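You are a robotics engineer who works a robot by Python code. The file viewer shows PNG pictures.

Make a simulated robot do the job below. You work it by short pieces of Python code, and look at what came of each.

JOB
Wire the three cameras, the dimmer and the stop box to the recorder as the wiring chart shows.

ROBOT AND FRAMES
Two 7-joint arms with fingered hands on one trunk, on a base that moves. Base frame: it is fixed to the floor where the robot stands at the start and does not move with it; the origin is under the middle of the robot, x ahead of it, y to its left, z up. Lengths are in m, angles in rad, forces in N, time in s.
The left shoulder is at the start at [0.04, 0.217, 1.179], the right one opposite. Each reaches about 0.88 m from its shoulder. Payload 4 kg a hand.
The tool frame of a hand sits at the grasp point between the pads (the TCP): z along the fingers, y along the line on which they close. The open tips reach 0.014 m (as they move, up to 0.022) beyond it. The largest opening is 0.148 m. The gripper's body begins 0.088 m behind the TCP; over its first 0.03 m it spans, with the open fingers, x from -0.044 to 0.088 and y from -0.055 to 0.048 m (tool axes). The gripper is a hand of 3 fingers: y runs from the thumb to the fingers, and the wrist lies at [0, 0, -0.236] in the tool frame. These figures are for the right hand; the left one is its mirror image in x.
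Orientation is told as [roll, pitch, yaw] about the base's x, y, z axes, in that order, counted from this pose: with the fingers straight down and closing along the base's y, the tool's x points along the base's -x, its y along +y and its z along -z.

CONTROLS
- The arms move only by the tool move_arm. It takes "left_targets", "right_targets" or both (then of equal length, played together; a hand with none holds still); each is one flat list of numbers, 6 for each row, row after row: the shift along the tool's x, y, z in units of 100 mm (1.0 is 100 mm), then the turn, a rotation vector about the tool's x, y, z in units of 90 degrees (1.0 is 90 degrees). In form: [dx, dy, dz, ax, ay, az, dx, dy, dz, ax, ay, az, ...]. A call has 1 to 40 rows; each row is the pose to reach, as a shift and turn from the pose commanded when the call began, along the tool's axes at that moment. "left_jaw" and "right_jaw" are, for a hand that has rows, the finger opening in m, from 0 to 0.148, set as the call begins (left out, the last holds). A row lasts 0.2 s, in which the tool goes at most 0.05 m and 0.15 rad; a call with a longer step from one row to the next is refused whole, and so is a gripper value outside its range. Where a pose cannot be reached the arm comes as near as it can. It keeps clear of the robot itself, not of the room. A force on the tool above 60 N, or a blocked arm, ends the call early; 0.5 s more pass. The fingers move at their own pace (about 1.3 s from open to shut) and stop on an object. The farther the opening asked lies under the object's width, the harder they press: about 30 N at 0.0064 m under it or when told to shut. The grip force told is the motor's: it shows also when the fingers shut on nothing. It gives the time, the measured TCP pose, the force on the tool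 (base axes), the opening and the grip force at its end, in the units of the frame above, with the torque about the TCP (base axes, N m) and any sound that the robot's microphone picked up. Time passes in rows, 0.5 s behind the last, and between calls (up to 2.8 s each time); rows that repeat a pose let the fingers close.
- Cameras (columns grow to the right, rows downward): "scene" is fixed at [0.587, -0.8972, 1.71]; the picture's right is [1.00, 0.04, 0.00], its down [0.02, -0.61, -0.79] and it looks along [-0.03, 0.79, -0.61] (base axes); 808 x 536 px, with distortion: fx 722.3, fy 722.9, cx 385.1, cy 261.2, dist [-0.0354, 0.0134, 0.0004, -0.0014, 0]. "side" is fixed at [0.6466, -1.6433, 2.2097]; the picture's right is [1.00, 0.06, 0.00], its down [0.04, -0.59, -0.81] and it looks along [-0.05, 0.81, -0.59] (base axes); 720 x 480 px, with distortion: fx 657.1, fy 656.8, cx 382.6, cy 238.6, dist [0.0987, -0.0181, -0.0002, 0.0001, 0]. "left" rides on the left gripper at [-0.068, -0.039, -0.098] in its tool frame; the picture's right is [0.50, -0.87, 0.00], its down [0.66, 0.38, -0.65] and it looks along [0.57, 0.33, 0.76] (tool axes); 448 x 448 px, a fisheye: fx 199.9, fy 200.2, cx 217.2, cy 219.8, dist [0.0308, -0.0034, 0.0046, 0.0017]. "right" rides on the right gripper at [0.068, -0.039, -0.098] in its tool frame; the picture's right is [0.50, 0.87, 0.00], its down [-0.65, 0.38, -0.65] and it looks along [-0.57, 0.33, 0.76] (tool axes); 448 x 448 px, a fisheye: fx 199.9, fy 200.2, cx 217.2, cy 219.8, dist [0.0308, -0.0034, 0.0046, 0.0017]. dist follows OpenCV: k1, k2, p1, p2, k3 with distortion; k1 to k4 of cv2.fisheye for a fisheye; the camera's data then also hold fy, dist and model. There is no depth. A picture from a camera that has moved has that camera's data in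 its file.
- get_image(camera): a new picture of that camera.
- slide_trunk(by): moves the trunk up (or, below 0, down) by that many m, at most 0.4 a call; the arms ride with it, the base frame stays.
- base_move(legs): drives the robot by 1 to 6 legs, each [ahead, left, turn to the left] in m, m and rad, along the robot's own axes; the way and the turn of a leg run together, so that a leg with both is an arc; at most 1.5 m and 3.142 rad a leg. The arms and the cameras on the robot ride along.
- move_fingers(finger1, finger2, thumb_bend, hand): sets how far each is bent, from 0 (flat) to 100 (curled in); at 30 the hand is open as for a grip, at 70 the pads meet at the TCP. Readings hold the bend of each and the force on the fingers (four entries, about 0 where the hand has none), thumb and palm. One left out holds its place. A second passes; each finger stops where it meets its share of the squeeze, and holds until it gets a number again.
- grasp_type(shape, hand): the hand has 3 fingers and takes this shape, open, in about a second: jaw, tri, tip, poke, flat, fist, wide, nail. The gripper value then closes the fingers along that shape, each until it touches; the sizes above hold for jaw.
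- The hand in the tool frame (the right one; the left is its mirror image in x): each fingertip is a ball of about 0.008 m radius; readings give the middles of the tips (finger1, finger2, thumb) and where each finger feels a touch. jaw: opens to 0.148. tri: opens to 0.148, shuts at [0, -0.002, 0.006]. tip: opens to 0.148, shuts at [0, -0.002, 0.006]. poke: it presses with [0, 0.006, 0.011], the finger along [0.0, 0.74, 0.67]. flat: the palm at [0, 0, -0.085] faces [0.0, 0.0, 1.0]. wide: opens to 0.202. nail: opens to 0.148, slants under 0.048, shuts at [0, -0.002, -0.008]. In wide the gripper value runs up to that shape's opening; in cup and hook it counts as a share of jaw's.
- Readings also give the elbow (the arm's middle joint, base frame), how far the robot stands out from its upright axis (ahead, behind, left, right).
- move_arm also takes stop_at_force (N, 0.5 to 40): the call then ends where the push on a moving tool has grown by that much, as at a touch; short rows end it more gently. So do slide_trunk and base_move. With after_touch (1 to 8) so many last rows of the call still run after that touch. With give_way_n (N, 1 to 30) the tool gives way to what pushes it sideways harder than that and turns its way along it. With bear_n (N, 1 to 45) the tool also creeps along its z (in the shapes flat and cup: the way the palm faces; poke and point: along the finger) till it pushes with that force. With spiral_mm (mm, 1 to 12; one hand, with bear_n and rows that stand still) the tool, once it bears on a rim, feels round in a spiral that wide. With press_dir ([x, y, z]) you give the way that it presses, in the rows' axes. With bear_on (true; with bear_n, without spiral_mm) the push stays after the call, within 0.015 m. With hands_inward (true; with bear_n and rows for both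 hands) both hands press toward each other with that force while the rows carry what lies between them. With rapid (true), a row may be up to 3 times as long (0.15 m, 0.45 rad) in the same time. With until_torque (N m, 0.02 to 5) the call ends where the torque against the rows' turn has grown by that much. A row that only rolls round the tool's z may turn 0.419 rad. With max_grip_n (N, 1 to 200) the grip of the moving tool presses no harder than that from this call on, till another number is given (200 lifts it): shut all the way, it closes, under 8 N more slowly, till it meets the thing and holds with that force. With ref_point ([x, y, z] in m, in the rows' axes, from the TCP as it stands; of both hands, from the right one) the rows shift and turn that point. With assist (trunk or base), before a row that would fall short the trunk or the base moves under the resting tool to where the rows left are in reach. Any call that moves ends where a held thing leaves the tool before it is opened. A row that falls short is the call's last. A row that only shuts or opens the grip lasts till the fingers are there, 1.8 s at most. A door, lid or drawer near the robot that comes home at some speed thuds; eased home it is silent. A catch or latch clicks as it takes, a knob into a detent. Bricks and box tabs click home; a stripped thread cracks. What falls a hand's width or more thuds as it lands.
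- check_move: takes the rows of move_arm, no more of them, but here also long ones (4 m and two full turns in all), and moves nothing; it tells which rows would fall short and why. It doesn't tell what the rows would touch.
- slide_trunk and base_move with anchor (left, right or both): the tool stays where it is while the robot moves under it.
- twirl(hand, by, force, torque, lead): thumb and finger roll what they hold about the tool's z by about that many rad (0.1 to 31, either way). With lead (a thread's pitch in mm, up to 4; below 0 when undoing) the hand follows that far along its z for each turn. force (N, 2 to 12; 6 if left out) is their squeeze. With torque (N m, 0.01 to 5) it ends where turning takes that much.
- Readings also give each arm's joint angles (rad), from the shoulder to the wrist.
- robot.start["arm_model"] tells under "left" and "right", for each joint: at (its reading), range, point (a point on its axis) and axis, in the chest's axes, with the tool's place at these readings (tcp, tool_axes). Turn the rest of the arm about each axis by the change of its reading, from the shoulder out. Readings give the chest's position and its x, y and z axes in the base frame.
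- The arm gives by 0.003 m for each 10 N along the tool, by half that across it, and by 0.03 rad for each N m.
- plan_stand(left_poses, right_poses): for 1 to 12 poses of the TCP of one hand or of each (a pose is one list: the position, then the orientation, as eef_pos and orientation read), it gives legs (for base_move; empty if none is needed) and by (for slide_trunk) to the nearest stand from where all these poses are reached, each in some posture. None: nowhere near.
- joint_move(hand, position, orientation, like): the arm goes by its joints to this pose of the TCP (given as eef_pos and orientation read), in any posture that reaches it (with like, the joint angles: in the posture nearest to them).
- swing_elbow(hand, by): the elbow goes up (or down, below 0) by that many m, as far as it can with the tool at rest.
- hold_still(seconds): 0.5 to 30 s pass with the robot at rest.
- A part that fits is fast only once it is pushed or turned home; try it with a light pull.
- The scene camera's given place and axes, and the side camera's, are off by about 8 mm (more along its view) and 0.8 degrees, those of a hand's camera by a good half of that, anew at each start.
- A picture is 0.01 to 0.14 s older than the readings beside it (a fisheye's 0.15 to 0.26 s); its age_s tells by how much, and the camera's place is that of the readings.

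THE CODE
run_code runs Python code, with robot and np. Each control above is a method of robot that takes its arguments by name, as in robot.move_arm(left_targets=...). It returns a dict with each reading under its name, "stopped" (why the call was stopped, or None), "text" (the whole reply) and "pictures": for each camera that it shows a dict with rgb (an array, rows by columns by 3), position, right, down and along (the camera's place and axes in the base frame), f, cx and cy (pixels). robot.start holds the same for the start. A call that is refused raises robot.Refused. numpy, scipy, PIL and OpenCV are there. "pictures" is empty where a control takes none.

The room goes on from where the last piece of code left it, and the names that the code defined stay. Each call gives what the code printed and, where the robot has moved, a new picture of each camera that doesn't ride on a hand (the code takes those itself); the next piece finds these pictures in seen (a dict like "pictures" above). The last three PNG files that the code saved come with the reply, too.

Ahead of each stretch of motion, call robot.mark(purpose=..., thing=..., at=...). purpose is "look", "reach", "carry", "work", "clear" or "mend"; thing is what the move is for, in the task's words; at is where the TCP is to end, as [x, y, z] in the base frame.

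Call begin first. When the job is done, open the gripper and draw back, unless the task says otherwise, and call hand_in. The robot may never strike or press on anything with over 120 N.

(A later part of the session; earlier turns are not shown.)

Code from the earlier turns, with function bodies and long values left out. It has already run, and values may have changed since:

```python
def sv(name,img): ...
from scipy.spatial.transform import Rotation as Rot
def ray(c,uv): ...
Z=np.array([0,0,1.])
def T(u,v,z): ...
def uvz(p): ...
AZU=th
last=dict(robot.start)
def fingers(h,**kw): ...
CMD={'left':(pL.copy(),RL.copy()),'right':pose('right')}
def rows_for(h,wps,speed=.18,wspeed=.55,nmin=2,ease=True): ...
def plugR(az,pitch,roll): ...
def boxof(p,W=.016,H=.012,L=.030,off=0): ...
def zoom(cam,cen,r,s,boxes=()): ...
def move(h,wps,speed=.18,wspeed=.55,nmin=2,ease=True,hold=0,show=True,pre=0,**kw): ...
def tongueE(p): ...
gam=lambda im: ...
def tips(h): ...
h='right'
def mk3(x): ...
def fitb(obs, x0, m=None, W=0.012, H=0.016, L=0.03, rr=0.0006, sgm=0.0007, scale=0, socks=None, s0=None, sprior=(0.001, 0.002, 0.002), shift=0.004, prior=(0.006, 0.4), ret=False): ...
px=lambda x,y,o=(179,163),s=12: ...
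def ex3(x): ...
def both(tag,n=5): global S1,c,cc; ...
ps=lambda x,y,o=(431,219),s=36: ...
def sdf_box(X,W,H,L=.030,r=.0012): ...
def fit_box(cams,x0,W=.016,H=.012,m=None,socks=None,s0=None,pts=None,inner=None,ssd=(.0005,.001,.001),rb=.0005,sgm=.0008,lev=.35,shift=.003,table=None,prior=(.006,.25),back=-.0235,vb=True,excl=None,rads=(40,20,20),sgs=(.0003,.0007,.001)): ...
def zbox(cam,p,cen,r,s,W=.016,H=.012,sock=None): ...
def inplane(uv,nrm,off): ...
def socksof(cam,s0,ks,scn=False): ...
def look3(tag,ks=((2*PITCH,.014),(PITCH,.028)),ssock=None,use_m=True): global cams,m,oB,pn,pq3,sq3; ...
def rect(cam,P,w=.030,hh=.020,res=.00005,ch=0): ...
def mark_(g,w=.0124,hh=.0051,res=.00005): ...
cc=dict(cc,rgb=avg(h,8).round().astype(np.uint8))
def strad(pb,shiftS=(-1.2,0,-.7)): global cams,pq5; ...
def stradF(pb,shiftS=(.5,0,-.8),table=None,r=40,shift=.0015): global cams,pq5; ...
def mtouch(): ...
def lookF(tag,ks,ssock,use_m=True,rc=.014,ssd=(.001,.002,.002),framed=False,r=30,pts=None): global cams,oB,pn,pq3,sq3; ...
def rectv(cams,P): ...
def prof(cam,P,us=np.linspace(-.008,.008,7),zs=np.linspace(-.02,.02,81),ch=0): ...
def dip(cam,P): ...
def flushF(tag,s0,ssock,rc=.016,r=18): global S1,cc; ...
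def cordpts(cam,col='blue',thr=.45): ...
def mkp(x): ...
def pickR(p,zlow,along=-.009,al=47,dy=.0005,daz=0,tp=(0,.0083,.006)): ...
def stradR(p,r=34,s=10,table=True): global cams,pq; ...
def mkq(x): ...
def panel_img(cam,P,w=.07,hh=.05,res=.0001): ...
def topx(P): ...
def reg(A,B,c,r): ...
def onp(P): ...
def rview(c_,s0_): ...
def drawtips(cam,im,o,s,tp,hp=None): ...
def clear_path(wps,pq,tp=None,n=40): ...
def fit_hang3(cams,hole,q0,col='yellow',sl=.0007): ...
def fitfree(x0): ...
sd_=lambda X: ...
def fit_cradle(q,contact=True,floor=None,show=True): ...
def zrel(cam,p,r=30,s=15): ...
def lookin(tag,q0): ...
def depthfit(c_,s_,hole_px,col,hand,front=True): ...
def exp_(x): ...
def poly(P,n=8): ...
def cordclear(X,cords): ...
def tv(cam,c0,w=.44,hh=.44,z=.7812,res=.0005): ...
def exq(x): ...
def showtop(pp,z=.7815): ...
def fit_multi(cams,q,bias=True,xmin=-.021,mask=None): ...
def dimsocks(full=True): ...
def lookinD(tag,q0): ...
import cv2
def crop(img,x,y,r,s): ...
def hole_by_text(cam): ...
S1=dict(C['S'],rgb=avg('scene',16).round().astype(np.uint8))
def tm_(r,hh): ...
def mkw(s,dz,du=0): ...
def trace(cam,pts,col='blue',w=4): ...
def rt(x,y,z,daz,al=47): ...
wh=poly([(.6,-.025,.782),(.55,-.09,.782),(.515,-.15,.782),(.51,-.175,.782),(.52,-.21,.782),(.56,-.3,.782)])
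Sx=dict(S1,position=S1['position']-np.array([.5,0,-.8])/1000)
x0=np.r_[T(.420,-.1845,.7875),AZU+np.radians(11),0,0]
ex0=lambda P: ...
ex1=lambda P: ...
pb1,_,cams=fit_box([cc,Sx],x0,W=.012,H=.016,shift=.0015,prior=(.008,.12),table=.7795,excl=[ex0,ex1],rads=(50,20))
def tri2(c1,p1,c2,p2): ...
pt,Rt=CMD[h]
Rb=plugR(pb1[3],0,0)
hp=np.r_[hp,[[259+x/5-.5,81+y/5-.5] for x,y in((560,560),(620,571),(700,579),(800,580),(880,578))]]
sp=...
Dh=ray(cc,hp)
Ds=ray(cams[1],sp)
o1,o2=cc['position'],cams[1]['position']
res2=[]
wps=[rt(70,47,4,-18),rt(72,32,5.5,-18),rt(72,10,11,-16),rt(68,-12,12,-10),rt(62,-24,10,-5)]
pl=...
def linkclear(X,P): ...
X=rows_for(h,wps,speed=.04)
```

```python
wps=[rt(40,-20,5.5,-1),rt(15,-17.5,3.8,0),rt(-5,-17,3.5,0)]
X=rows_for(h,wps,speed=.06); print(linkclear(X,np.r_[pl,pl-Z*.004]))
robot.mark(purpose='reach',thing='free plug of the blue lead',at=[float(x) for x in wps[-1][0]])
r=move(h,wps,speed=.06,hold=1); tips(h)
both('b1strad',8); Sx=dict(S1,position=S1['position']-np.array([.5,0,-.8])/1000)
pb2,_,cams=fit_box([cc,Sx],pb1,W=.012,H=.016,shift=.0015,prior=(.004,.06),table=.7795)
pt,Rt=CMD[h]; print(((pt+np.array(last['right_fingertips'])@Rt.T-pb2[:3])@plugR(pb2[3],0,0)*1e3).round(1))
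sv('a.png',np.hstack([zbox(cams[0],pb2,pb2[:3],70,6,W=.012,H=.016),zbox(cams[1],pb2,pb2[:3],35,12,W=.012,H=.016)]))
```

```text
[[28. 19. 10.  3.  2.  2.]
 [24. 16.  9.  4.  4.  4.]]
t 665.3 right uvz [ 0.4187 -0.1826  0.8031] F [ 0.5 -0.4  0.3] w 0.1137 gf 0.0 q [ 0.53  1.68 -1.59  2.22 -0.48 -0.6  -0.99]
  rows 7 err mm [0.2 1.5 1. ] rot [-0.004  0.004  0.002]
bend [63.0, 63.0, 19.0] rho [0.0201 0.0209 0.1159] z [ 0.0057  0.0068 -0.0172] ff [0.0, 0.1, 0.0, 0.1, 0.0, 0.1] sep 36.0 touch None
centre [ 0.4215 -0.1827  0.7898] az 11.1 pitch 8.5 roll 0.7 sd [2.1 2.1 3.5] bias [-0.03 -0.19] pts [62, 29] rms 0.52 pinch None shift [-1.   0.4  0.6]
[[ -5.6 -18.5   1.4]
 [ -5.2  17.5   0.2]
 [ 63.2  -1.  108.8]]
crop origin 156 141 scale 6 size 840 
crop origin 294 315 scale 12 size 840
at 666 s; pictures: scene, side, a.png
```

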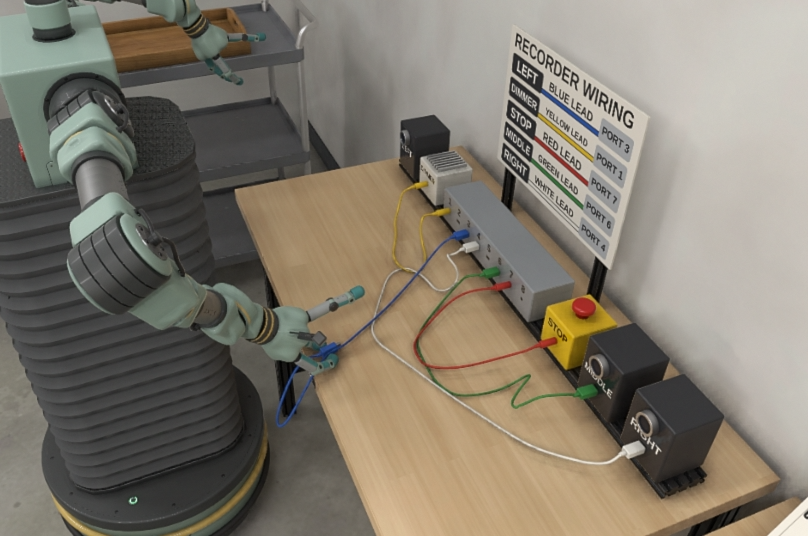

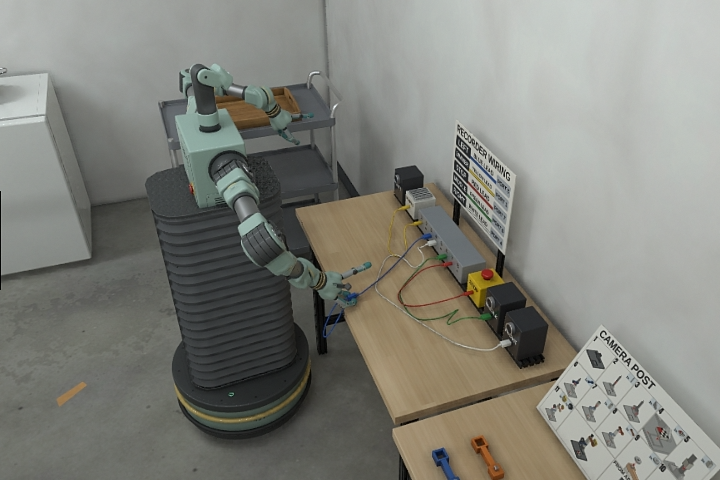

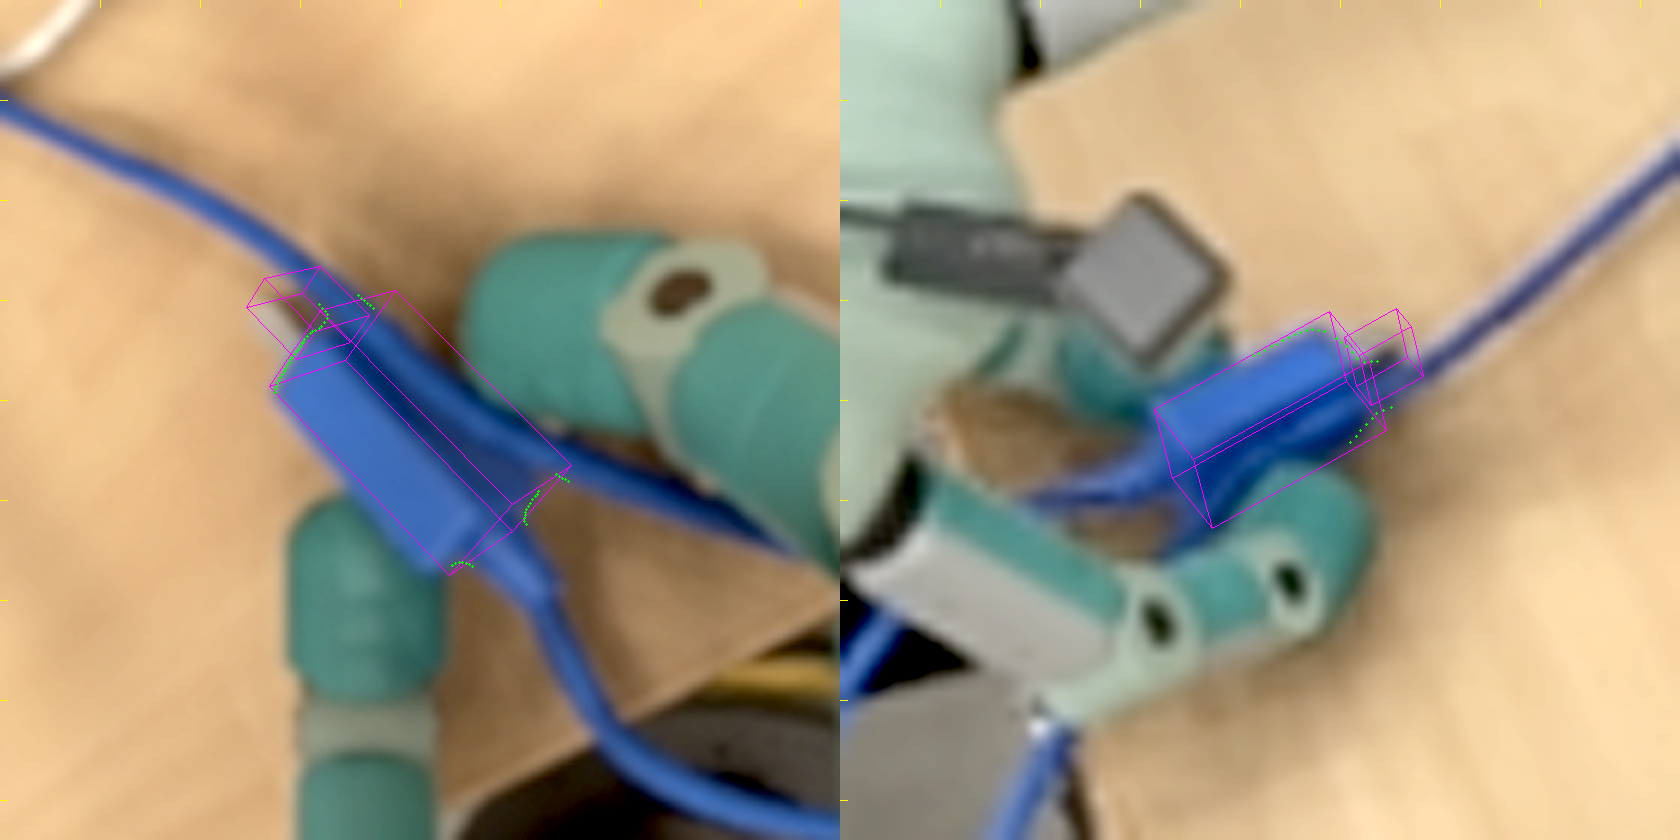

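```python
both('b1strad2',20); Sx=dict(S1,position=cams[1]['position'])
i1=gam(zoom(cc,pb1[:3],50,9,[boxof(pb1,.012,.016)])); i2=gam(zoom(Sx,pb1[:3],25,18,[boxof(pb1,.012,.016)]))
sv('a.png',np.hstack([i1,i2]))
j1=zoom(cc,pb1[:3],50,9); j2=zoom(Sx,pb1[:3],25,18)
f_=lambda j:np.clip((j[...,2].astype(float)-60)*1.7,0,255).astype(np.uint8)
sv('b.png',np.hstack([f_(j1),f_(j2)]))
print(((cc['position']-pb1[:3])@Rb*1e3).round(1))
```

```text
crop origin 179 160 scale 9 size 900 
crop origin 305 326 scale 18 size 900 
crop origin 179 160 scale 9 size 900 
crop origin 305 326 scale 18 size 900 
[-45.6 -69.  111.2]
at 666 s; pictures: a.png, b.png
```

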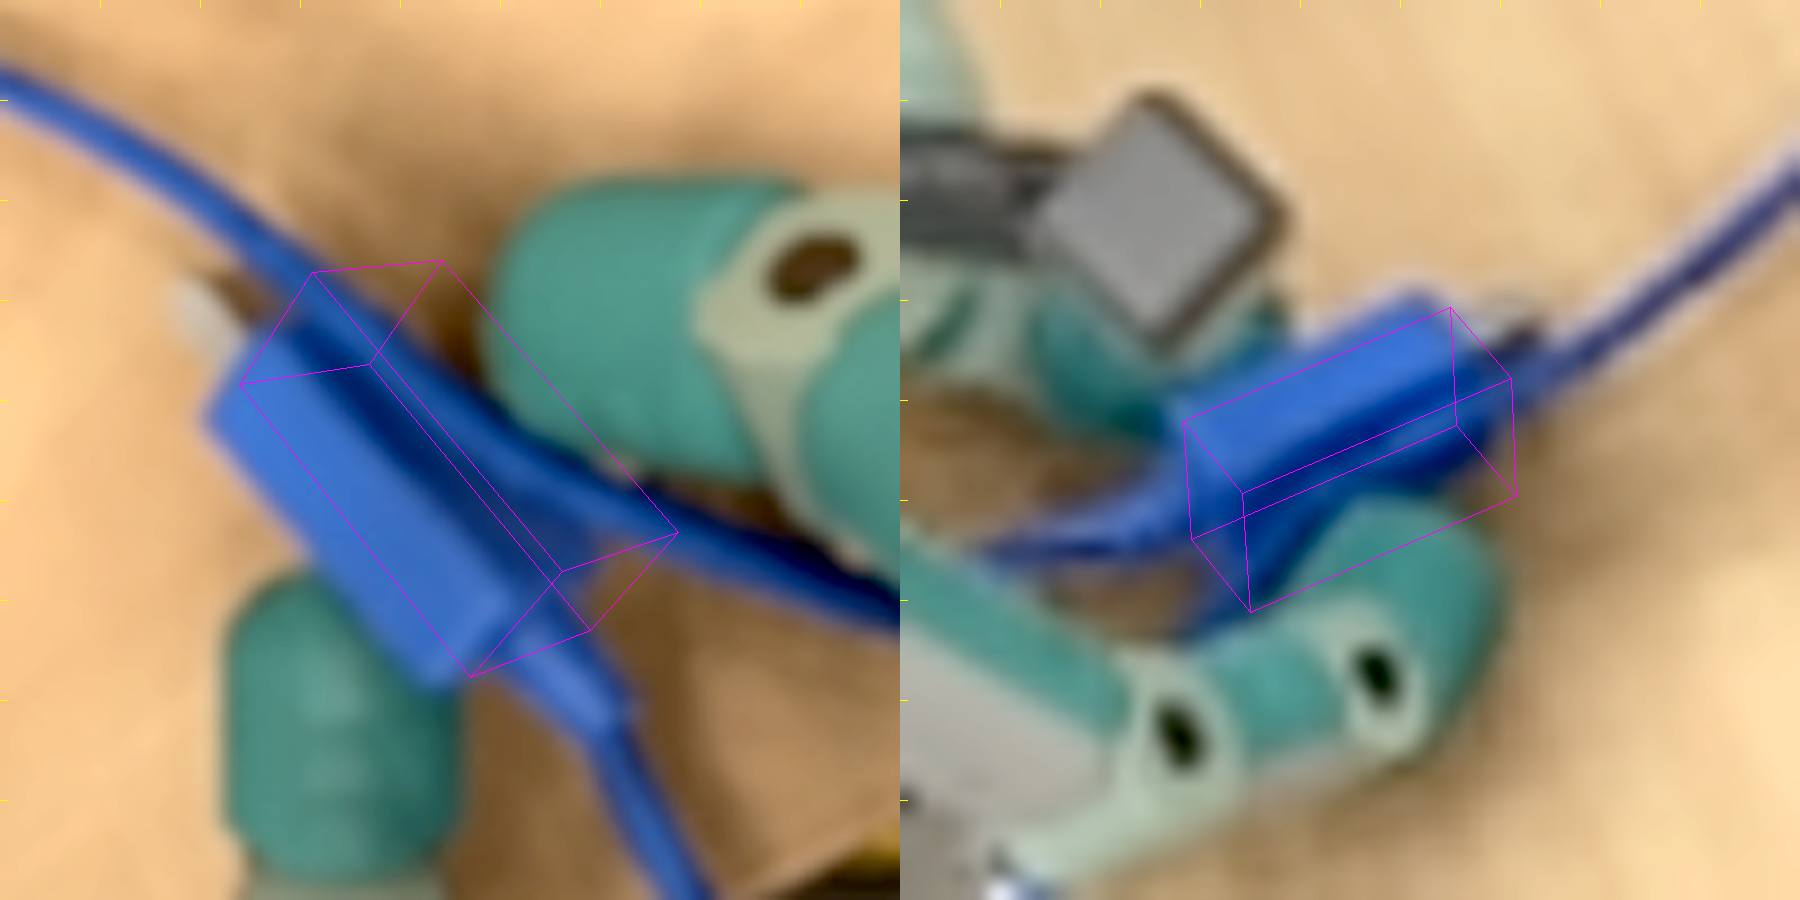

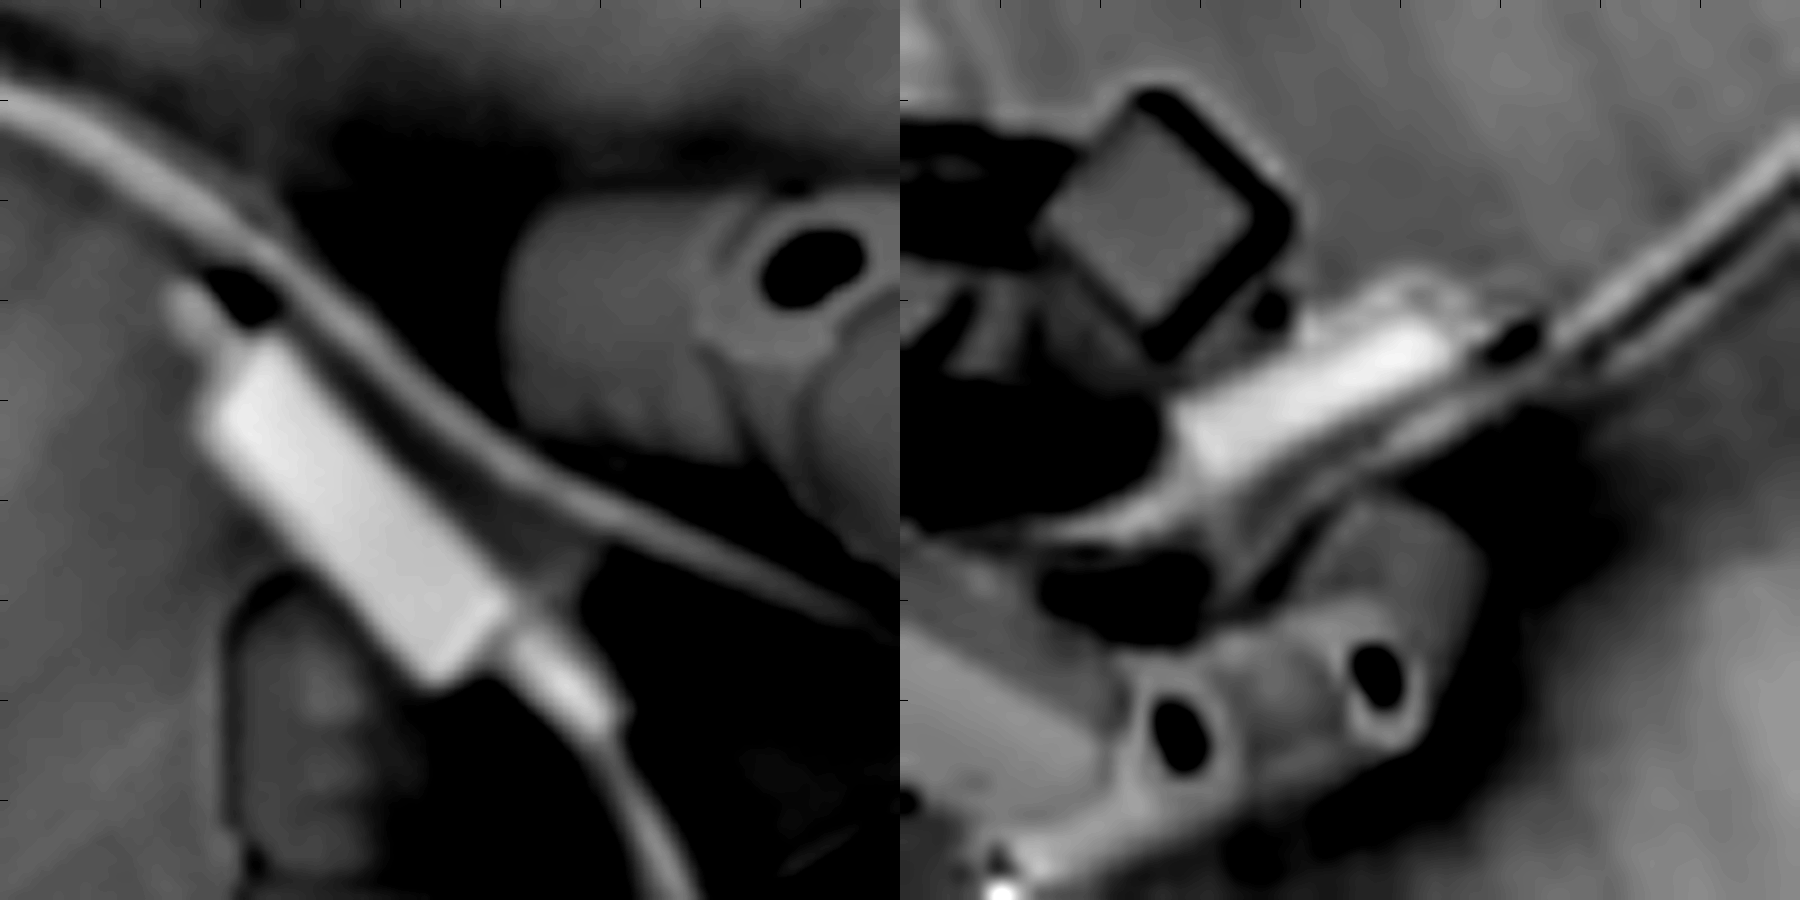

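```python
def tricurve(c1,hp,c2,sp):
    Dh=ray(c1,np.array(hp)); Ds=ray(c2,np.array(sp)); o1,o2=c1['position'],c2['position']; out=[]
    for d in Dh:
        n=np.cross(d,o2-o1); n/=np.linalg.norm(n); e=Ds@n
        for j in np.where(e[:-1]*e[1:]<0)[0]:
            d2=Ds[j]+(Ds[j+1]-Ds[j])*e[j]/(e[j]-e[j+1]); t=np.linalg.lstsq(np.c_[d,-d2],o2-o1,rcond=None)[0]; P=o1+d*t[0]
            if .76<P[2]<.87: out.append(P)
    return np.array(out)
Hh=lambda P:(np.array(P)+0.)/9-.5+[179,160]; Ss=lambda P:(np.array(P)+0.)/18-.5+[305,326]
Sx=dict(S1,position=S1['position']-np.array([.5,0,-.8])/1000-np.array([-1.7,-.6,-.5])/1000)
P=tricurve(cc,Hh([(0,95),(100,145),(200,212),(300,293),(400,380),(500,464),(600,514),(700,558),(800,600),(880,622)]),Sx,Ss([(899,175),(800,265),(700,340),(600,395),(520,437),(440,486),(380,548),(330,603),(300,638)]))
print(((P-pb1[:3])@Rb*1e3).round(1))
o={'fLt':Hh((200,415)),'fRt':Hh((272,335)),'bRt':Hh((512,605)),'bLt':Hh((432,690)),'bRb':Hh((606,548))}
o2={'fLt':Ss((520,287)),'bLt':Ss((268,400)),'bRt':Ss((312,478)),'fRt':Ss((575,355))}
pb3=fitb([(cc,o,{},.7),(Sx,o2,{},.7)],pb1,shift=.001)
print(((pb3[:3]-pb1[:3])@Rb*1e3).round(1),'lowest',boxof(pb3,.012,.016)[:,2].min()); print(((pt+np.array(last['right_fingertips'])@Rt.T-pb1[:3])@Rb*1e3).round(1))
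sv('a.png',np.hstack([gam(zoom(cc,pb1[:3],50,9,[boxof(pb3,.012,.016),tongueE(pb3)])),gam(zoom(Sx,pb1[:3],25,18,[boxof(pb3,.012,.016),tongueE(pb3)]))]))
```

```text
[[ 46.7   8.3  -1.5]
 [ 33.9   5.2  -2.3]
 [ 19.5   1.1   0.2]
 [  6.3  -2.4   2.9]
 [ -3.6  -3.3   1.2]
 [-11.7  -6.4   0.1]
 [-19.4 -10.1  -0.2]]
centre [ 0.4228 -0.1771  0.7856] az 8.4 pitch 7.1 roll -2.2 sd [1.7 2.2 2.6] scale 1.000 rms 0.44 pinch None
[ 2.9  6.7 -2. ] lowest 0.7756258796913045
[[ -5.  -17.    3.5]
 [ -4.5  19.    2.4]
 [ 63.8   0.4 110.9]]
crop origin 179 160 scale 9 size 900 
crop origin 304 327 scale 18 size 900
at 666 s; pictures: a.png
```

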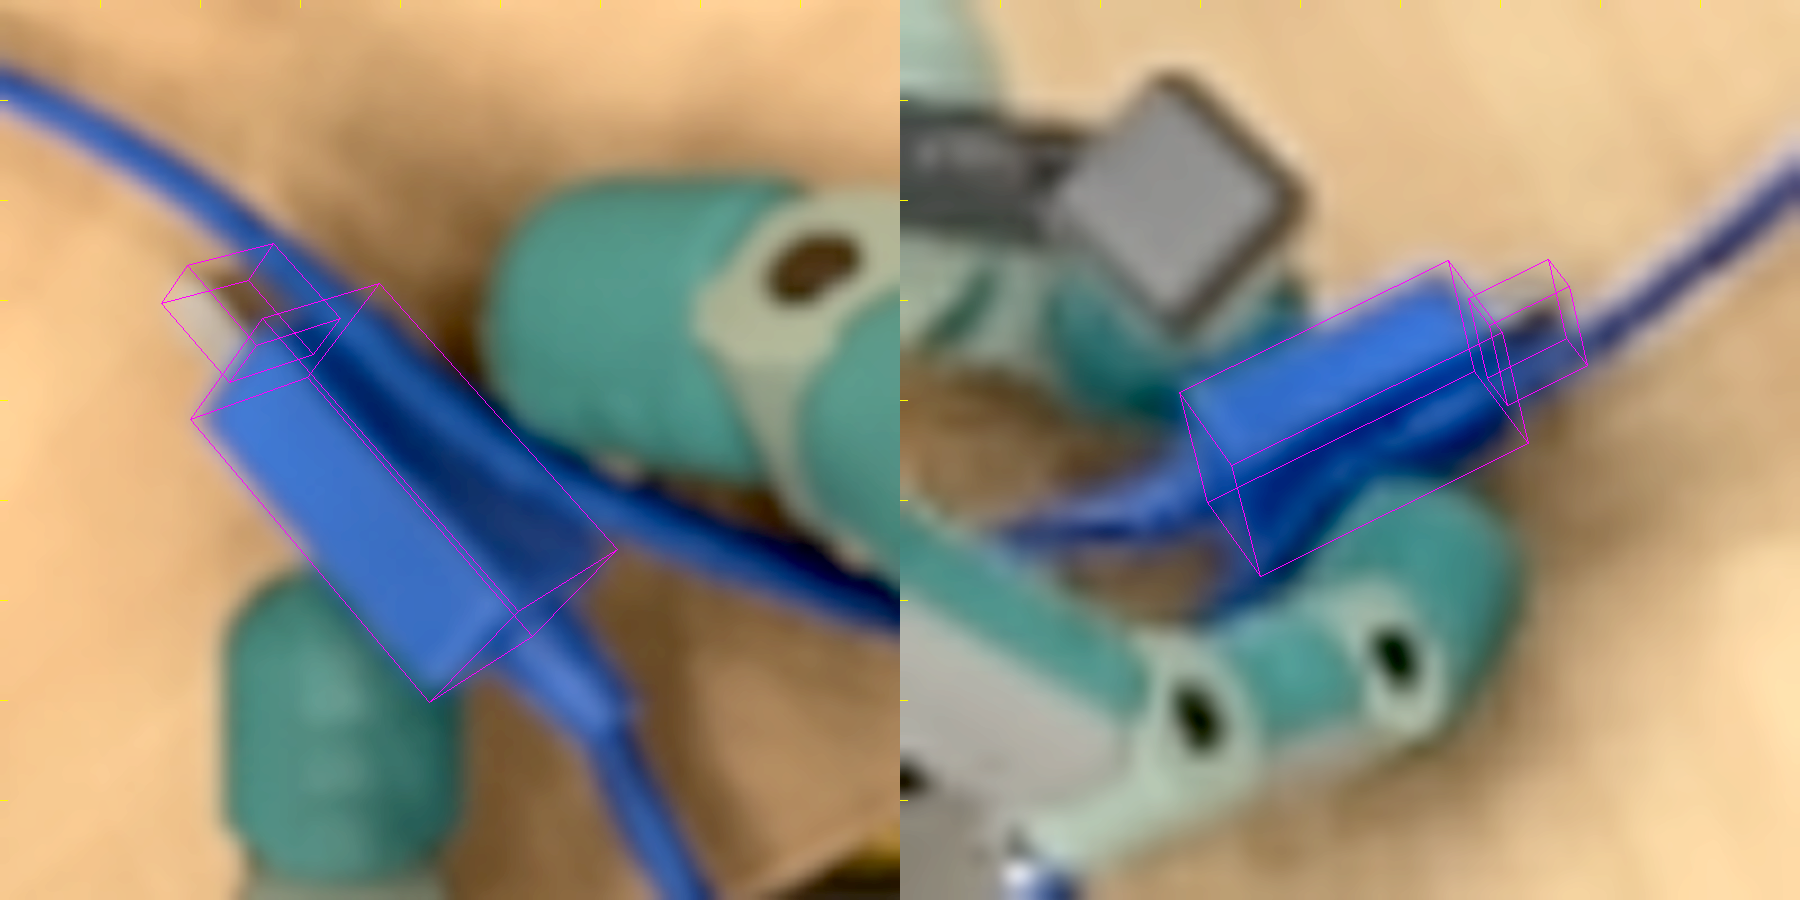

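```python
robot.mark(purpose='reach',thing='free plug of the blue lead',at=[float(x) for x in CMD[h][0]+Rb@np.array([-.004,.004,0])])
p0,R0_=CMD[h]
r=move(h,[(p0+Rb@np.array([-.002,.001,.004]),R0_),(p0+Rb@np.array([-.004,.004,.005]),R0_)],speed=.03)
fingers(h,finger1=65,finger2=65)
both('b1strad3',8); Sx=dict(S1,position=S1['position']-np.array([.5,0,-.8])/1000-np.array([-1.7,-.6,-.5])/1000)
pt,Rt=CMD[h]; print(((pt+np.array(last['right_fingertips'])@Rt.T-pb1[:3])@Rb*1e3).round(1))
sv('a.png',np.hstack([gam(zoom(cc,pb1[:3],50,9,[boxof(pb3,.012,.016)])),gam(zoom(Sx,pb1[:3],25,18,[boxof(pb3,.012,.016)]))]))
```

```text
t 666.4 right uvz [ 0.4146 -0.1778  0.8067] F [-0.9  0.2  0.9] w 0.1137 gf 0.1 q [ 0.53  1.69 -1.59  2.25 -0.47 -0.62 -1.  ]
  rows 2 err mm [ 0.8  3.1 -0.4] rot [-0.004  0.004  0.002]
bend [65.0, 65.0, 19.0] rho [0.0171 0.0174 0.1159] z [ 0.0061  0.0061 -0.0172] ff [0.0, 0.3, 0.0, 0.0, 0.1, 0.1] sep 29.6 touch None
[[ -8.2 -10.    8.8]
 [ -8.2  19.6   8.7]
 [ 59.8   4.4 115.9]]
crop origin 183 151 scale 9 size 900 
crop origin 304 327 scale 18 size 900
at 667 s; pictures: scene, side, a.png
```

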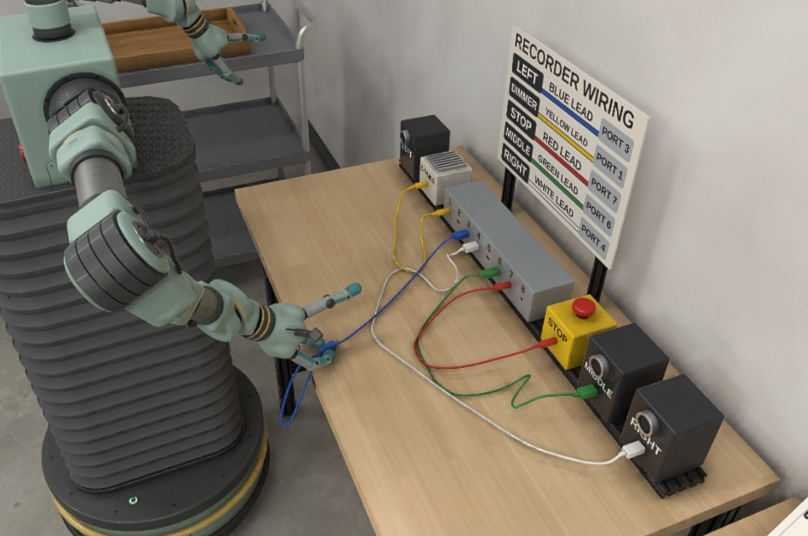

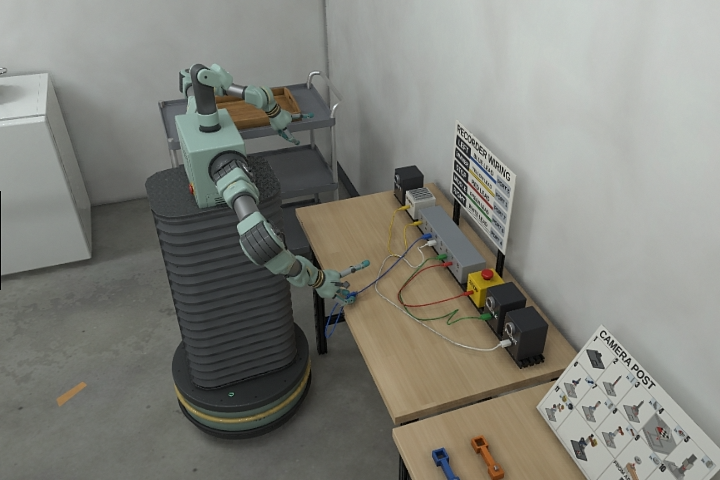

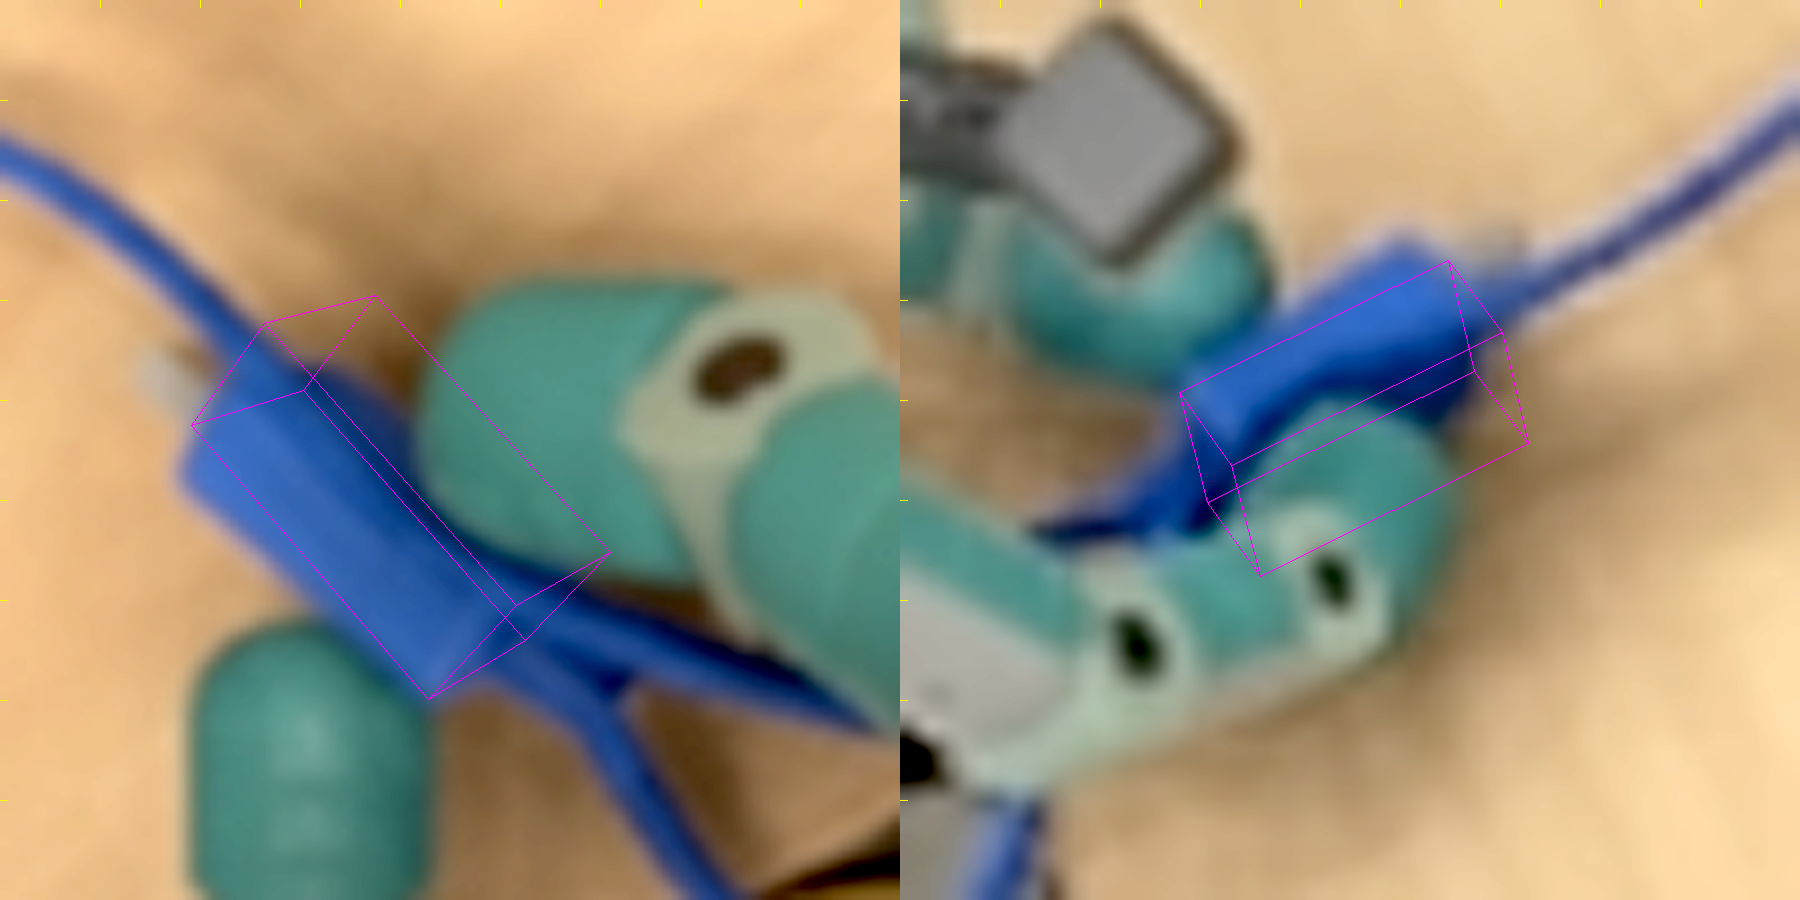

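```python
both('b1strad4',24); Sx=dict(S1,position=Sx['position'])
j1=zoom(cc,pb1[:3],50,9); j2=zoom(Sx,pb1[:3],25,18)
def enh(j,ch):
    g=j[...,ch].astype(np.float32); g=g+1.5*(g-cv2.GaussianBlur(g,(0,0),25)); return np.clip((g-np.percentile(g,1))*255/(np.percentile(g,99)-np.percentile(g,1)),0,255).astype(np.uint8)
sv('a.png',np.hstack([enh(j1,2),enh(j2,2)])); sv('b.png',np.hstack([gam(zoom(cc,pb1[:3],110,4)),gam(zoom(Sx,pb1[:3]-Z*.03,55,8))]))
```

```text
crop origin 183 151 scale 9 size 900 
crop origin 304 327 scale 18 size 900 
crop origin 123 91 scale 4 size 880 
crop origin 275 309 scale 8 size 880
at 667 s; pictures: a.png, b.png
```

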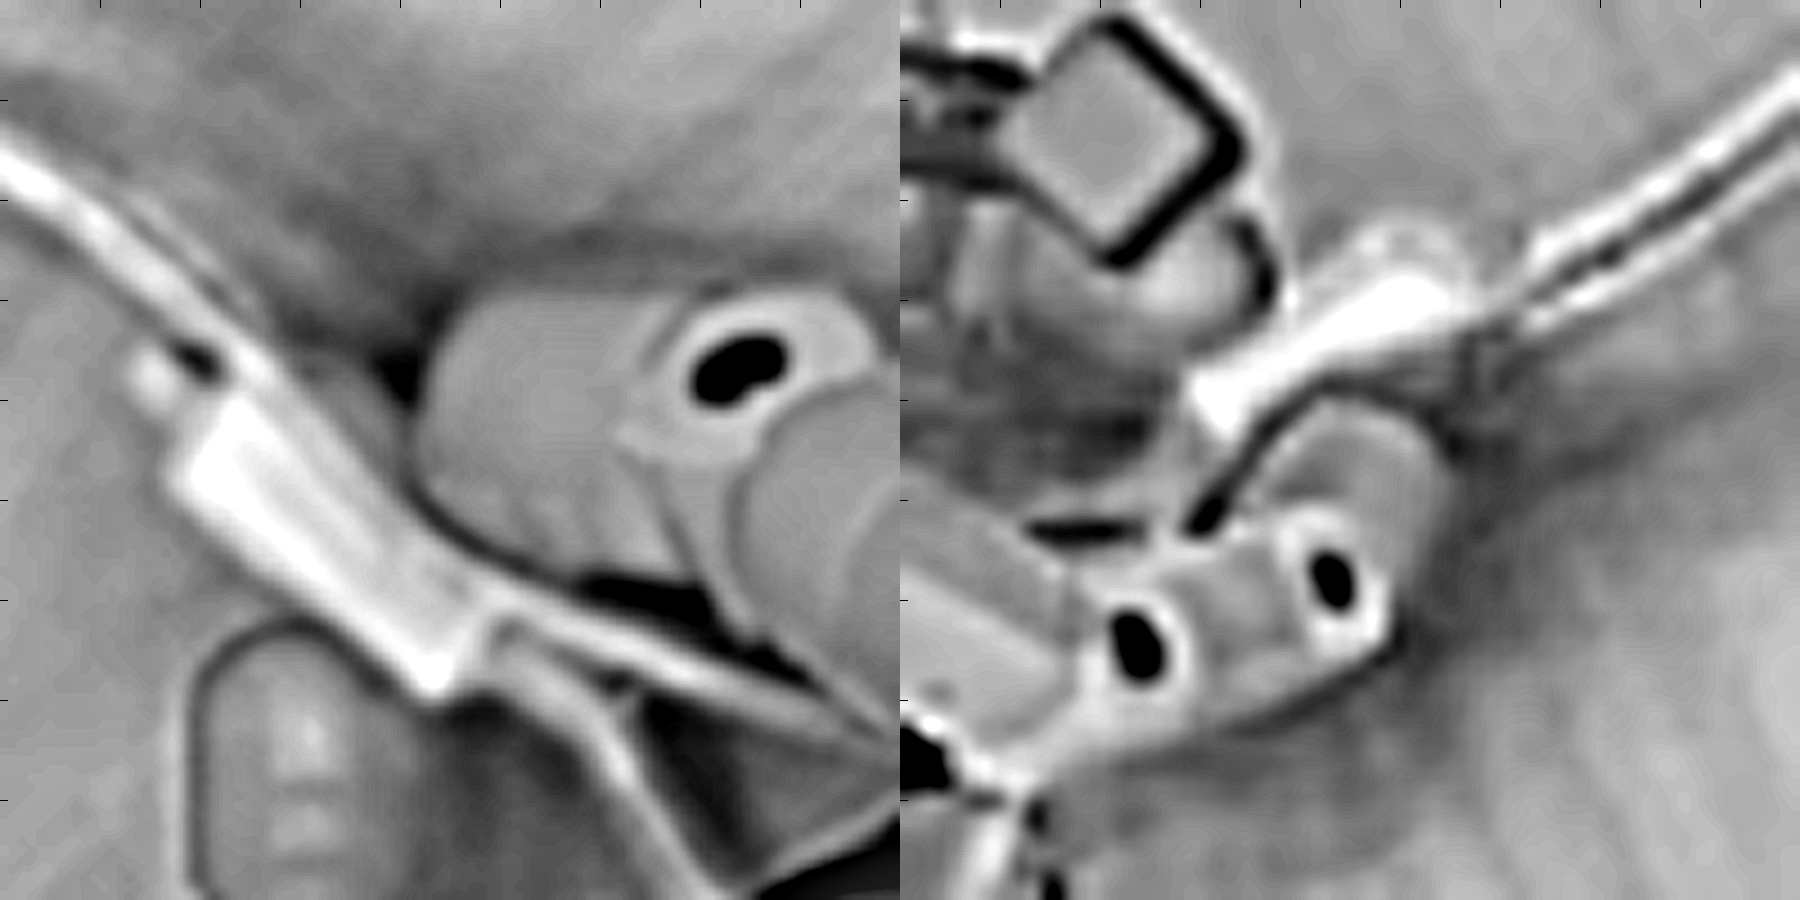

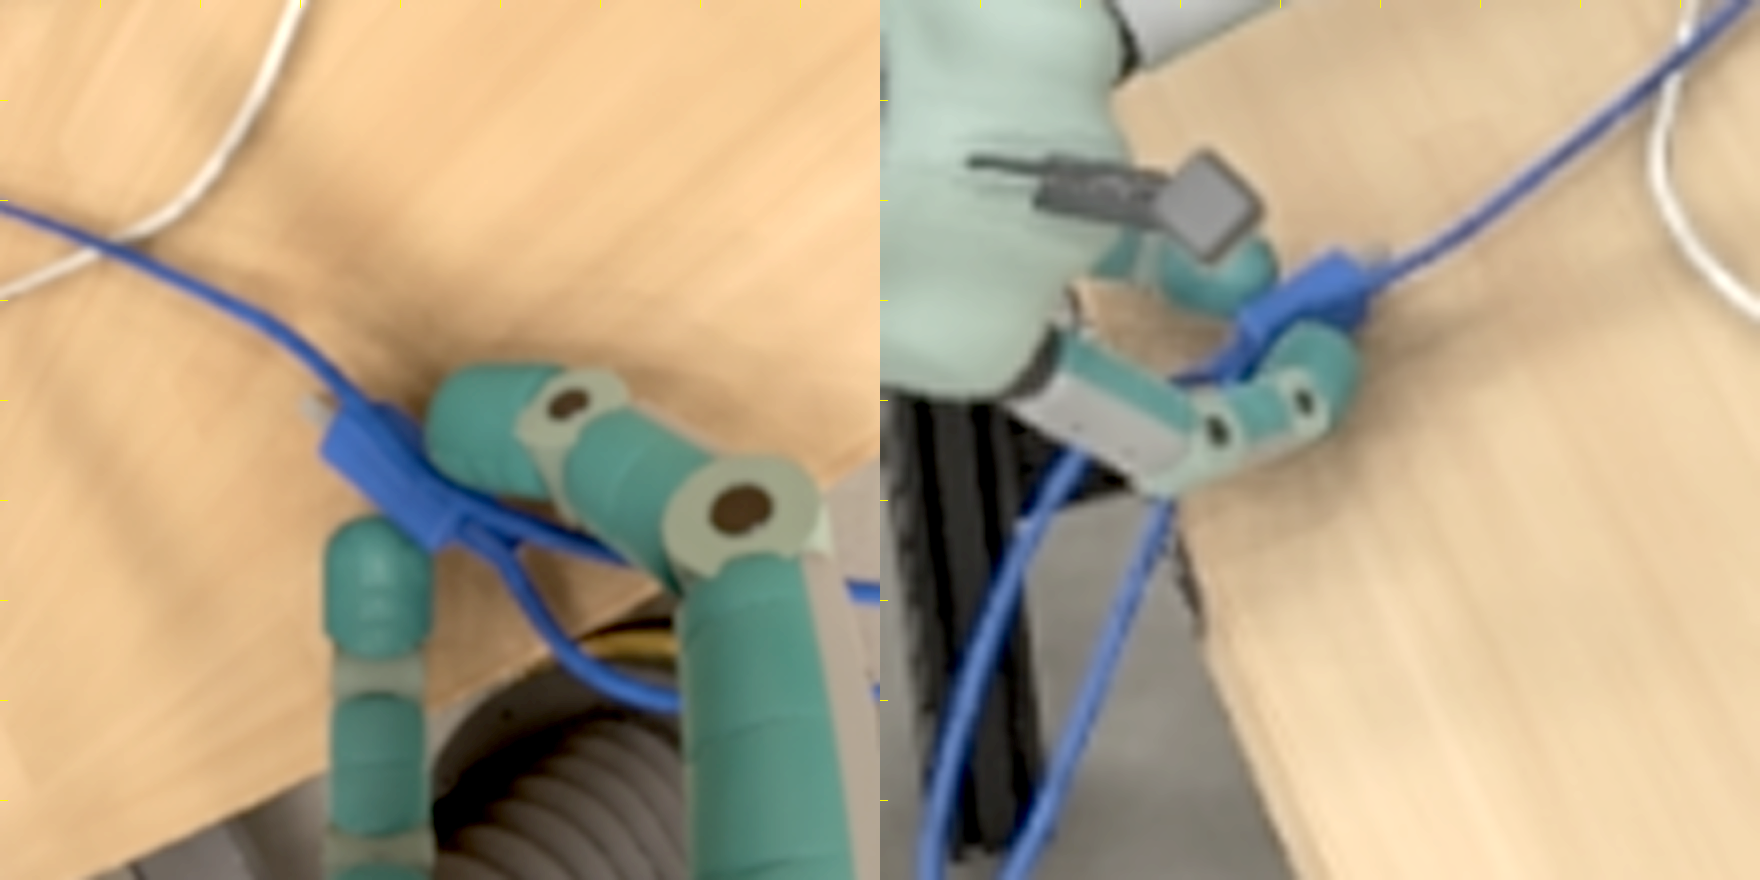

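```python
p0,R0_=CMD[h]; wps=[(p0+Rb@np.array([.001,.006,.0025]),R0_),(p0+Rb@np.array([.002,.012,.007]),R0_),(p0+Rb@np.array([.003,.017,.009]),R0_)]
robot.mark(purpose='work',thing='tip the blue plug onto its flat side',at=[float(x) for x in wps[-1][0]])
fingers(h,finger2=61)
r=move(h,wps,speed=.02,hold=1); tips(h)
both('b1topple',10); Sx=dict(S1,position=Sx['position'])
pt,Rt=CMD[h]; print(((pt+np.array(last['right_fingertips'])@Rt.T-pb1[:3])@Rb*1e3).round(1))
cen=pb1[:3]+Rb[:,1]*.015
sv('a.png',np.hstack([gam(zoom(cc,cen,64,7)),gam(zoom(Sx,cen,32,14))]))
```

```text
bend [65.0, 61.0, 19.0] rho [0.0171 0.0237 0.1159] z [ 0.0061  0.006  -0.0172] ff [0.1, 0.0, 0.1, 0.0, 0.0, 0.0] sep 35.5 touch None
t 669.6 right uvz [ 0.4137 -0.1625  0.8163] F [ 0.6 -0.7  0.7] w 0.1125 gf 0.3 q [ 0.52  1.68 -1.57  2.31 -0.37 -0.68 -1.07]
  rows 6 err mm [0.3 1.2 0.2] rot [-0.004  0.004  0.002]
bend [65.0, 61.0, 19.0] rho [0.0171 0.0237 0.1159] z [ 0.0061  0.006  -0.0172] ff [0.0, 0.0, 0.0, 0.1, 0.0, 0.0] sep 35.5 touch None
[[ -5.2   7.   17.8]
 [ -7.1  42.4  15.9]
 [ 62.8  21.4 124.9]]
crop origin 180 137 scale 7 size 896 
crop origin 293 315 scale 14 size 896
at 670 s; pictures: scene, side, a.png
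```

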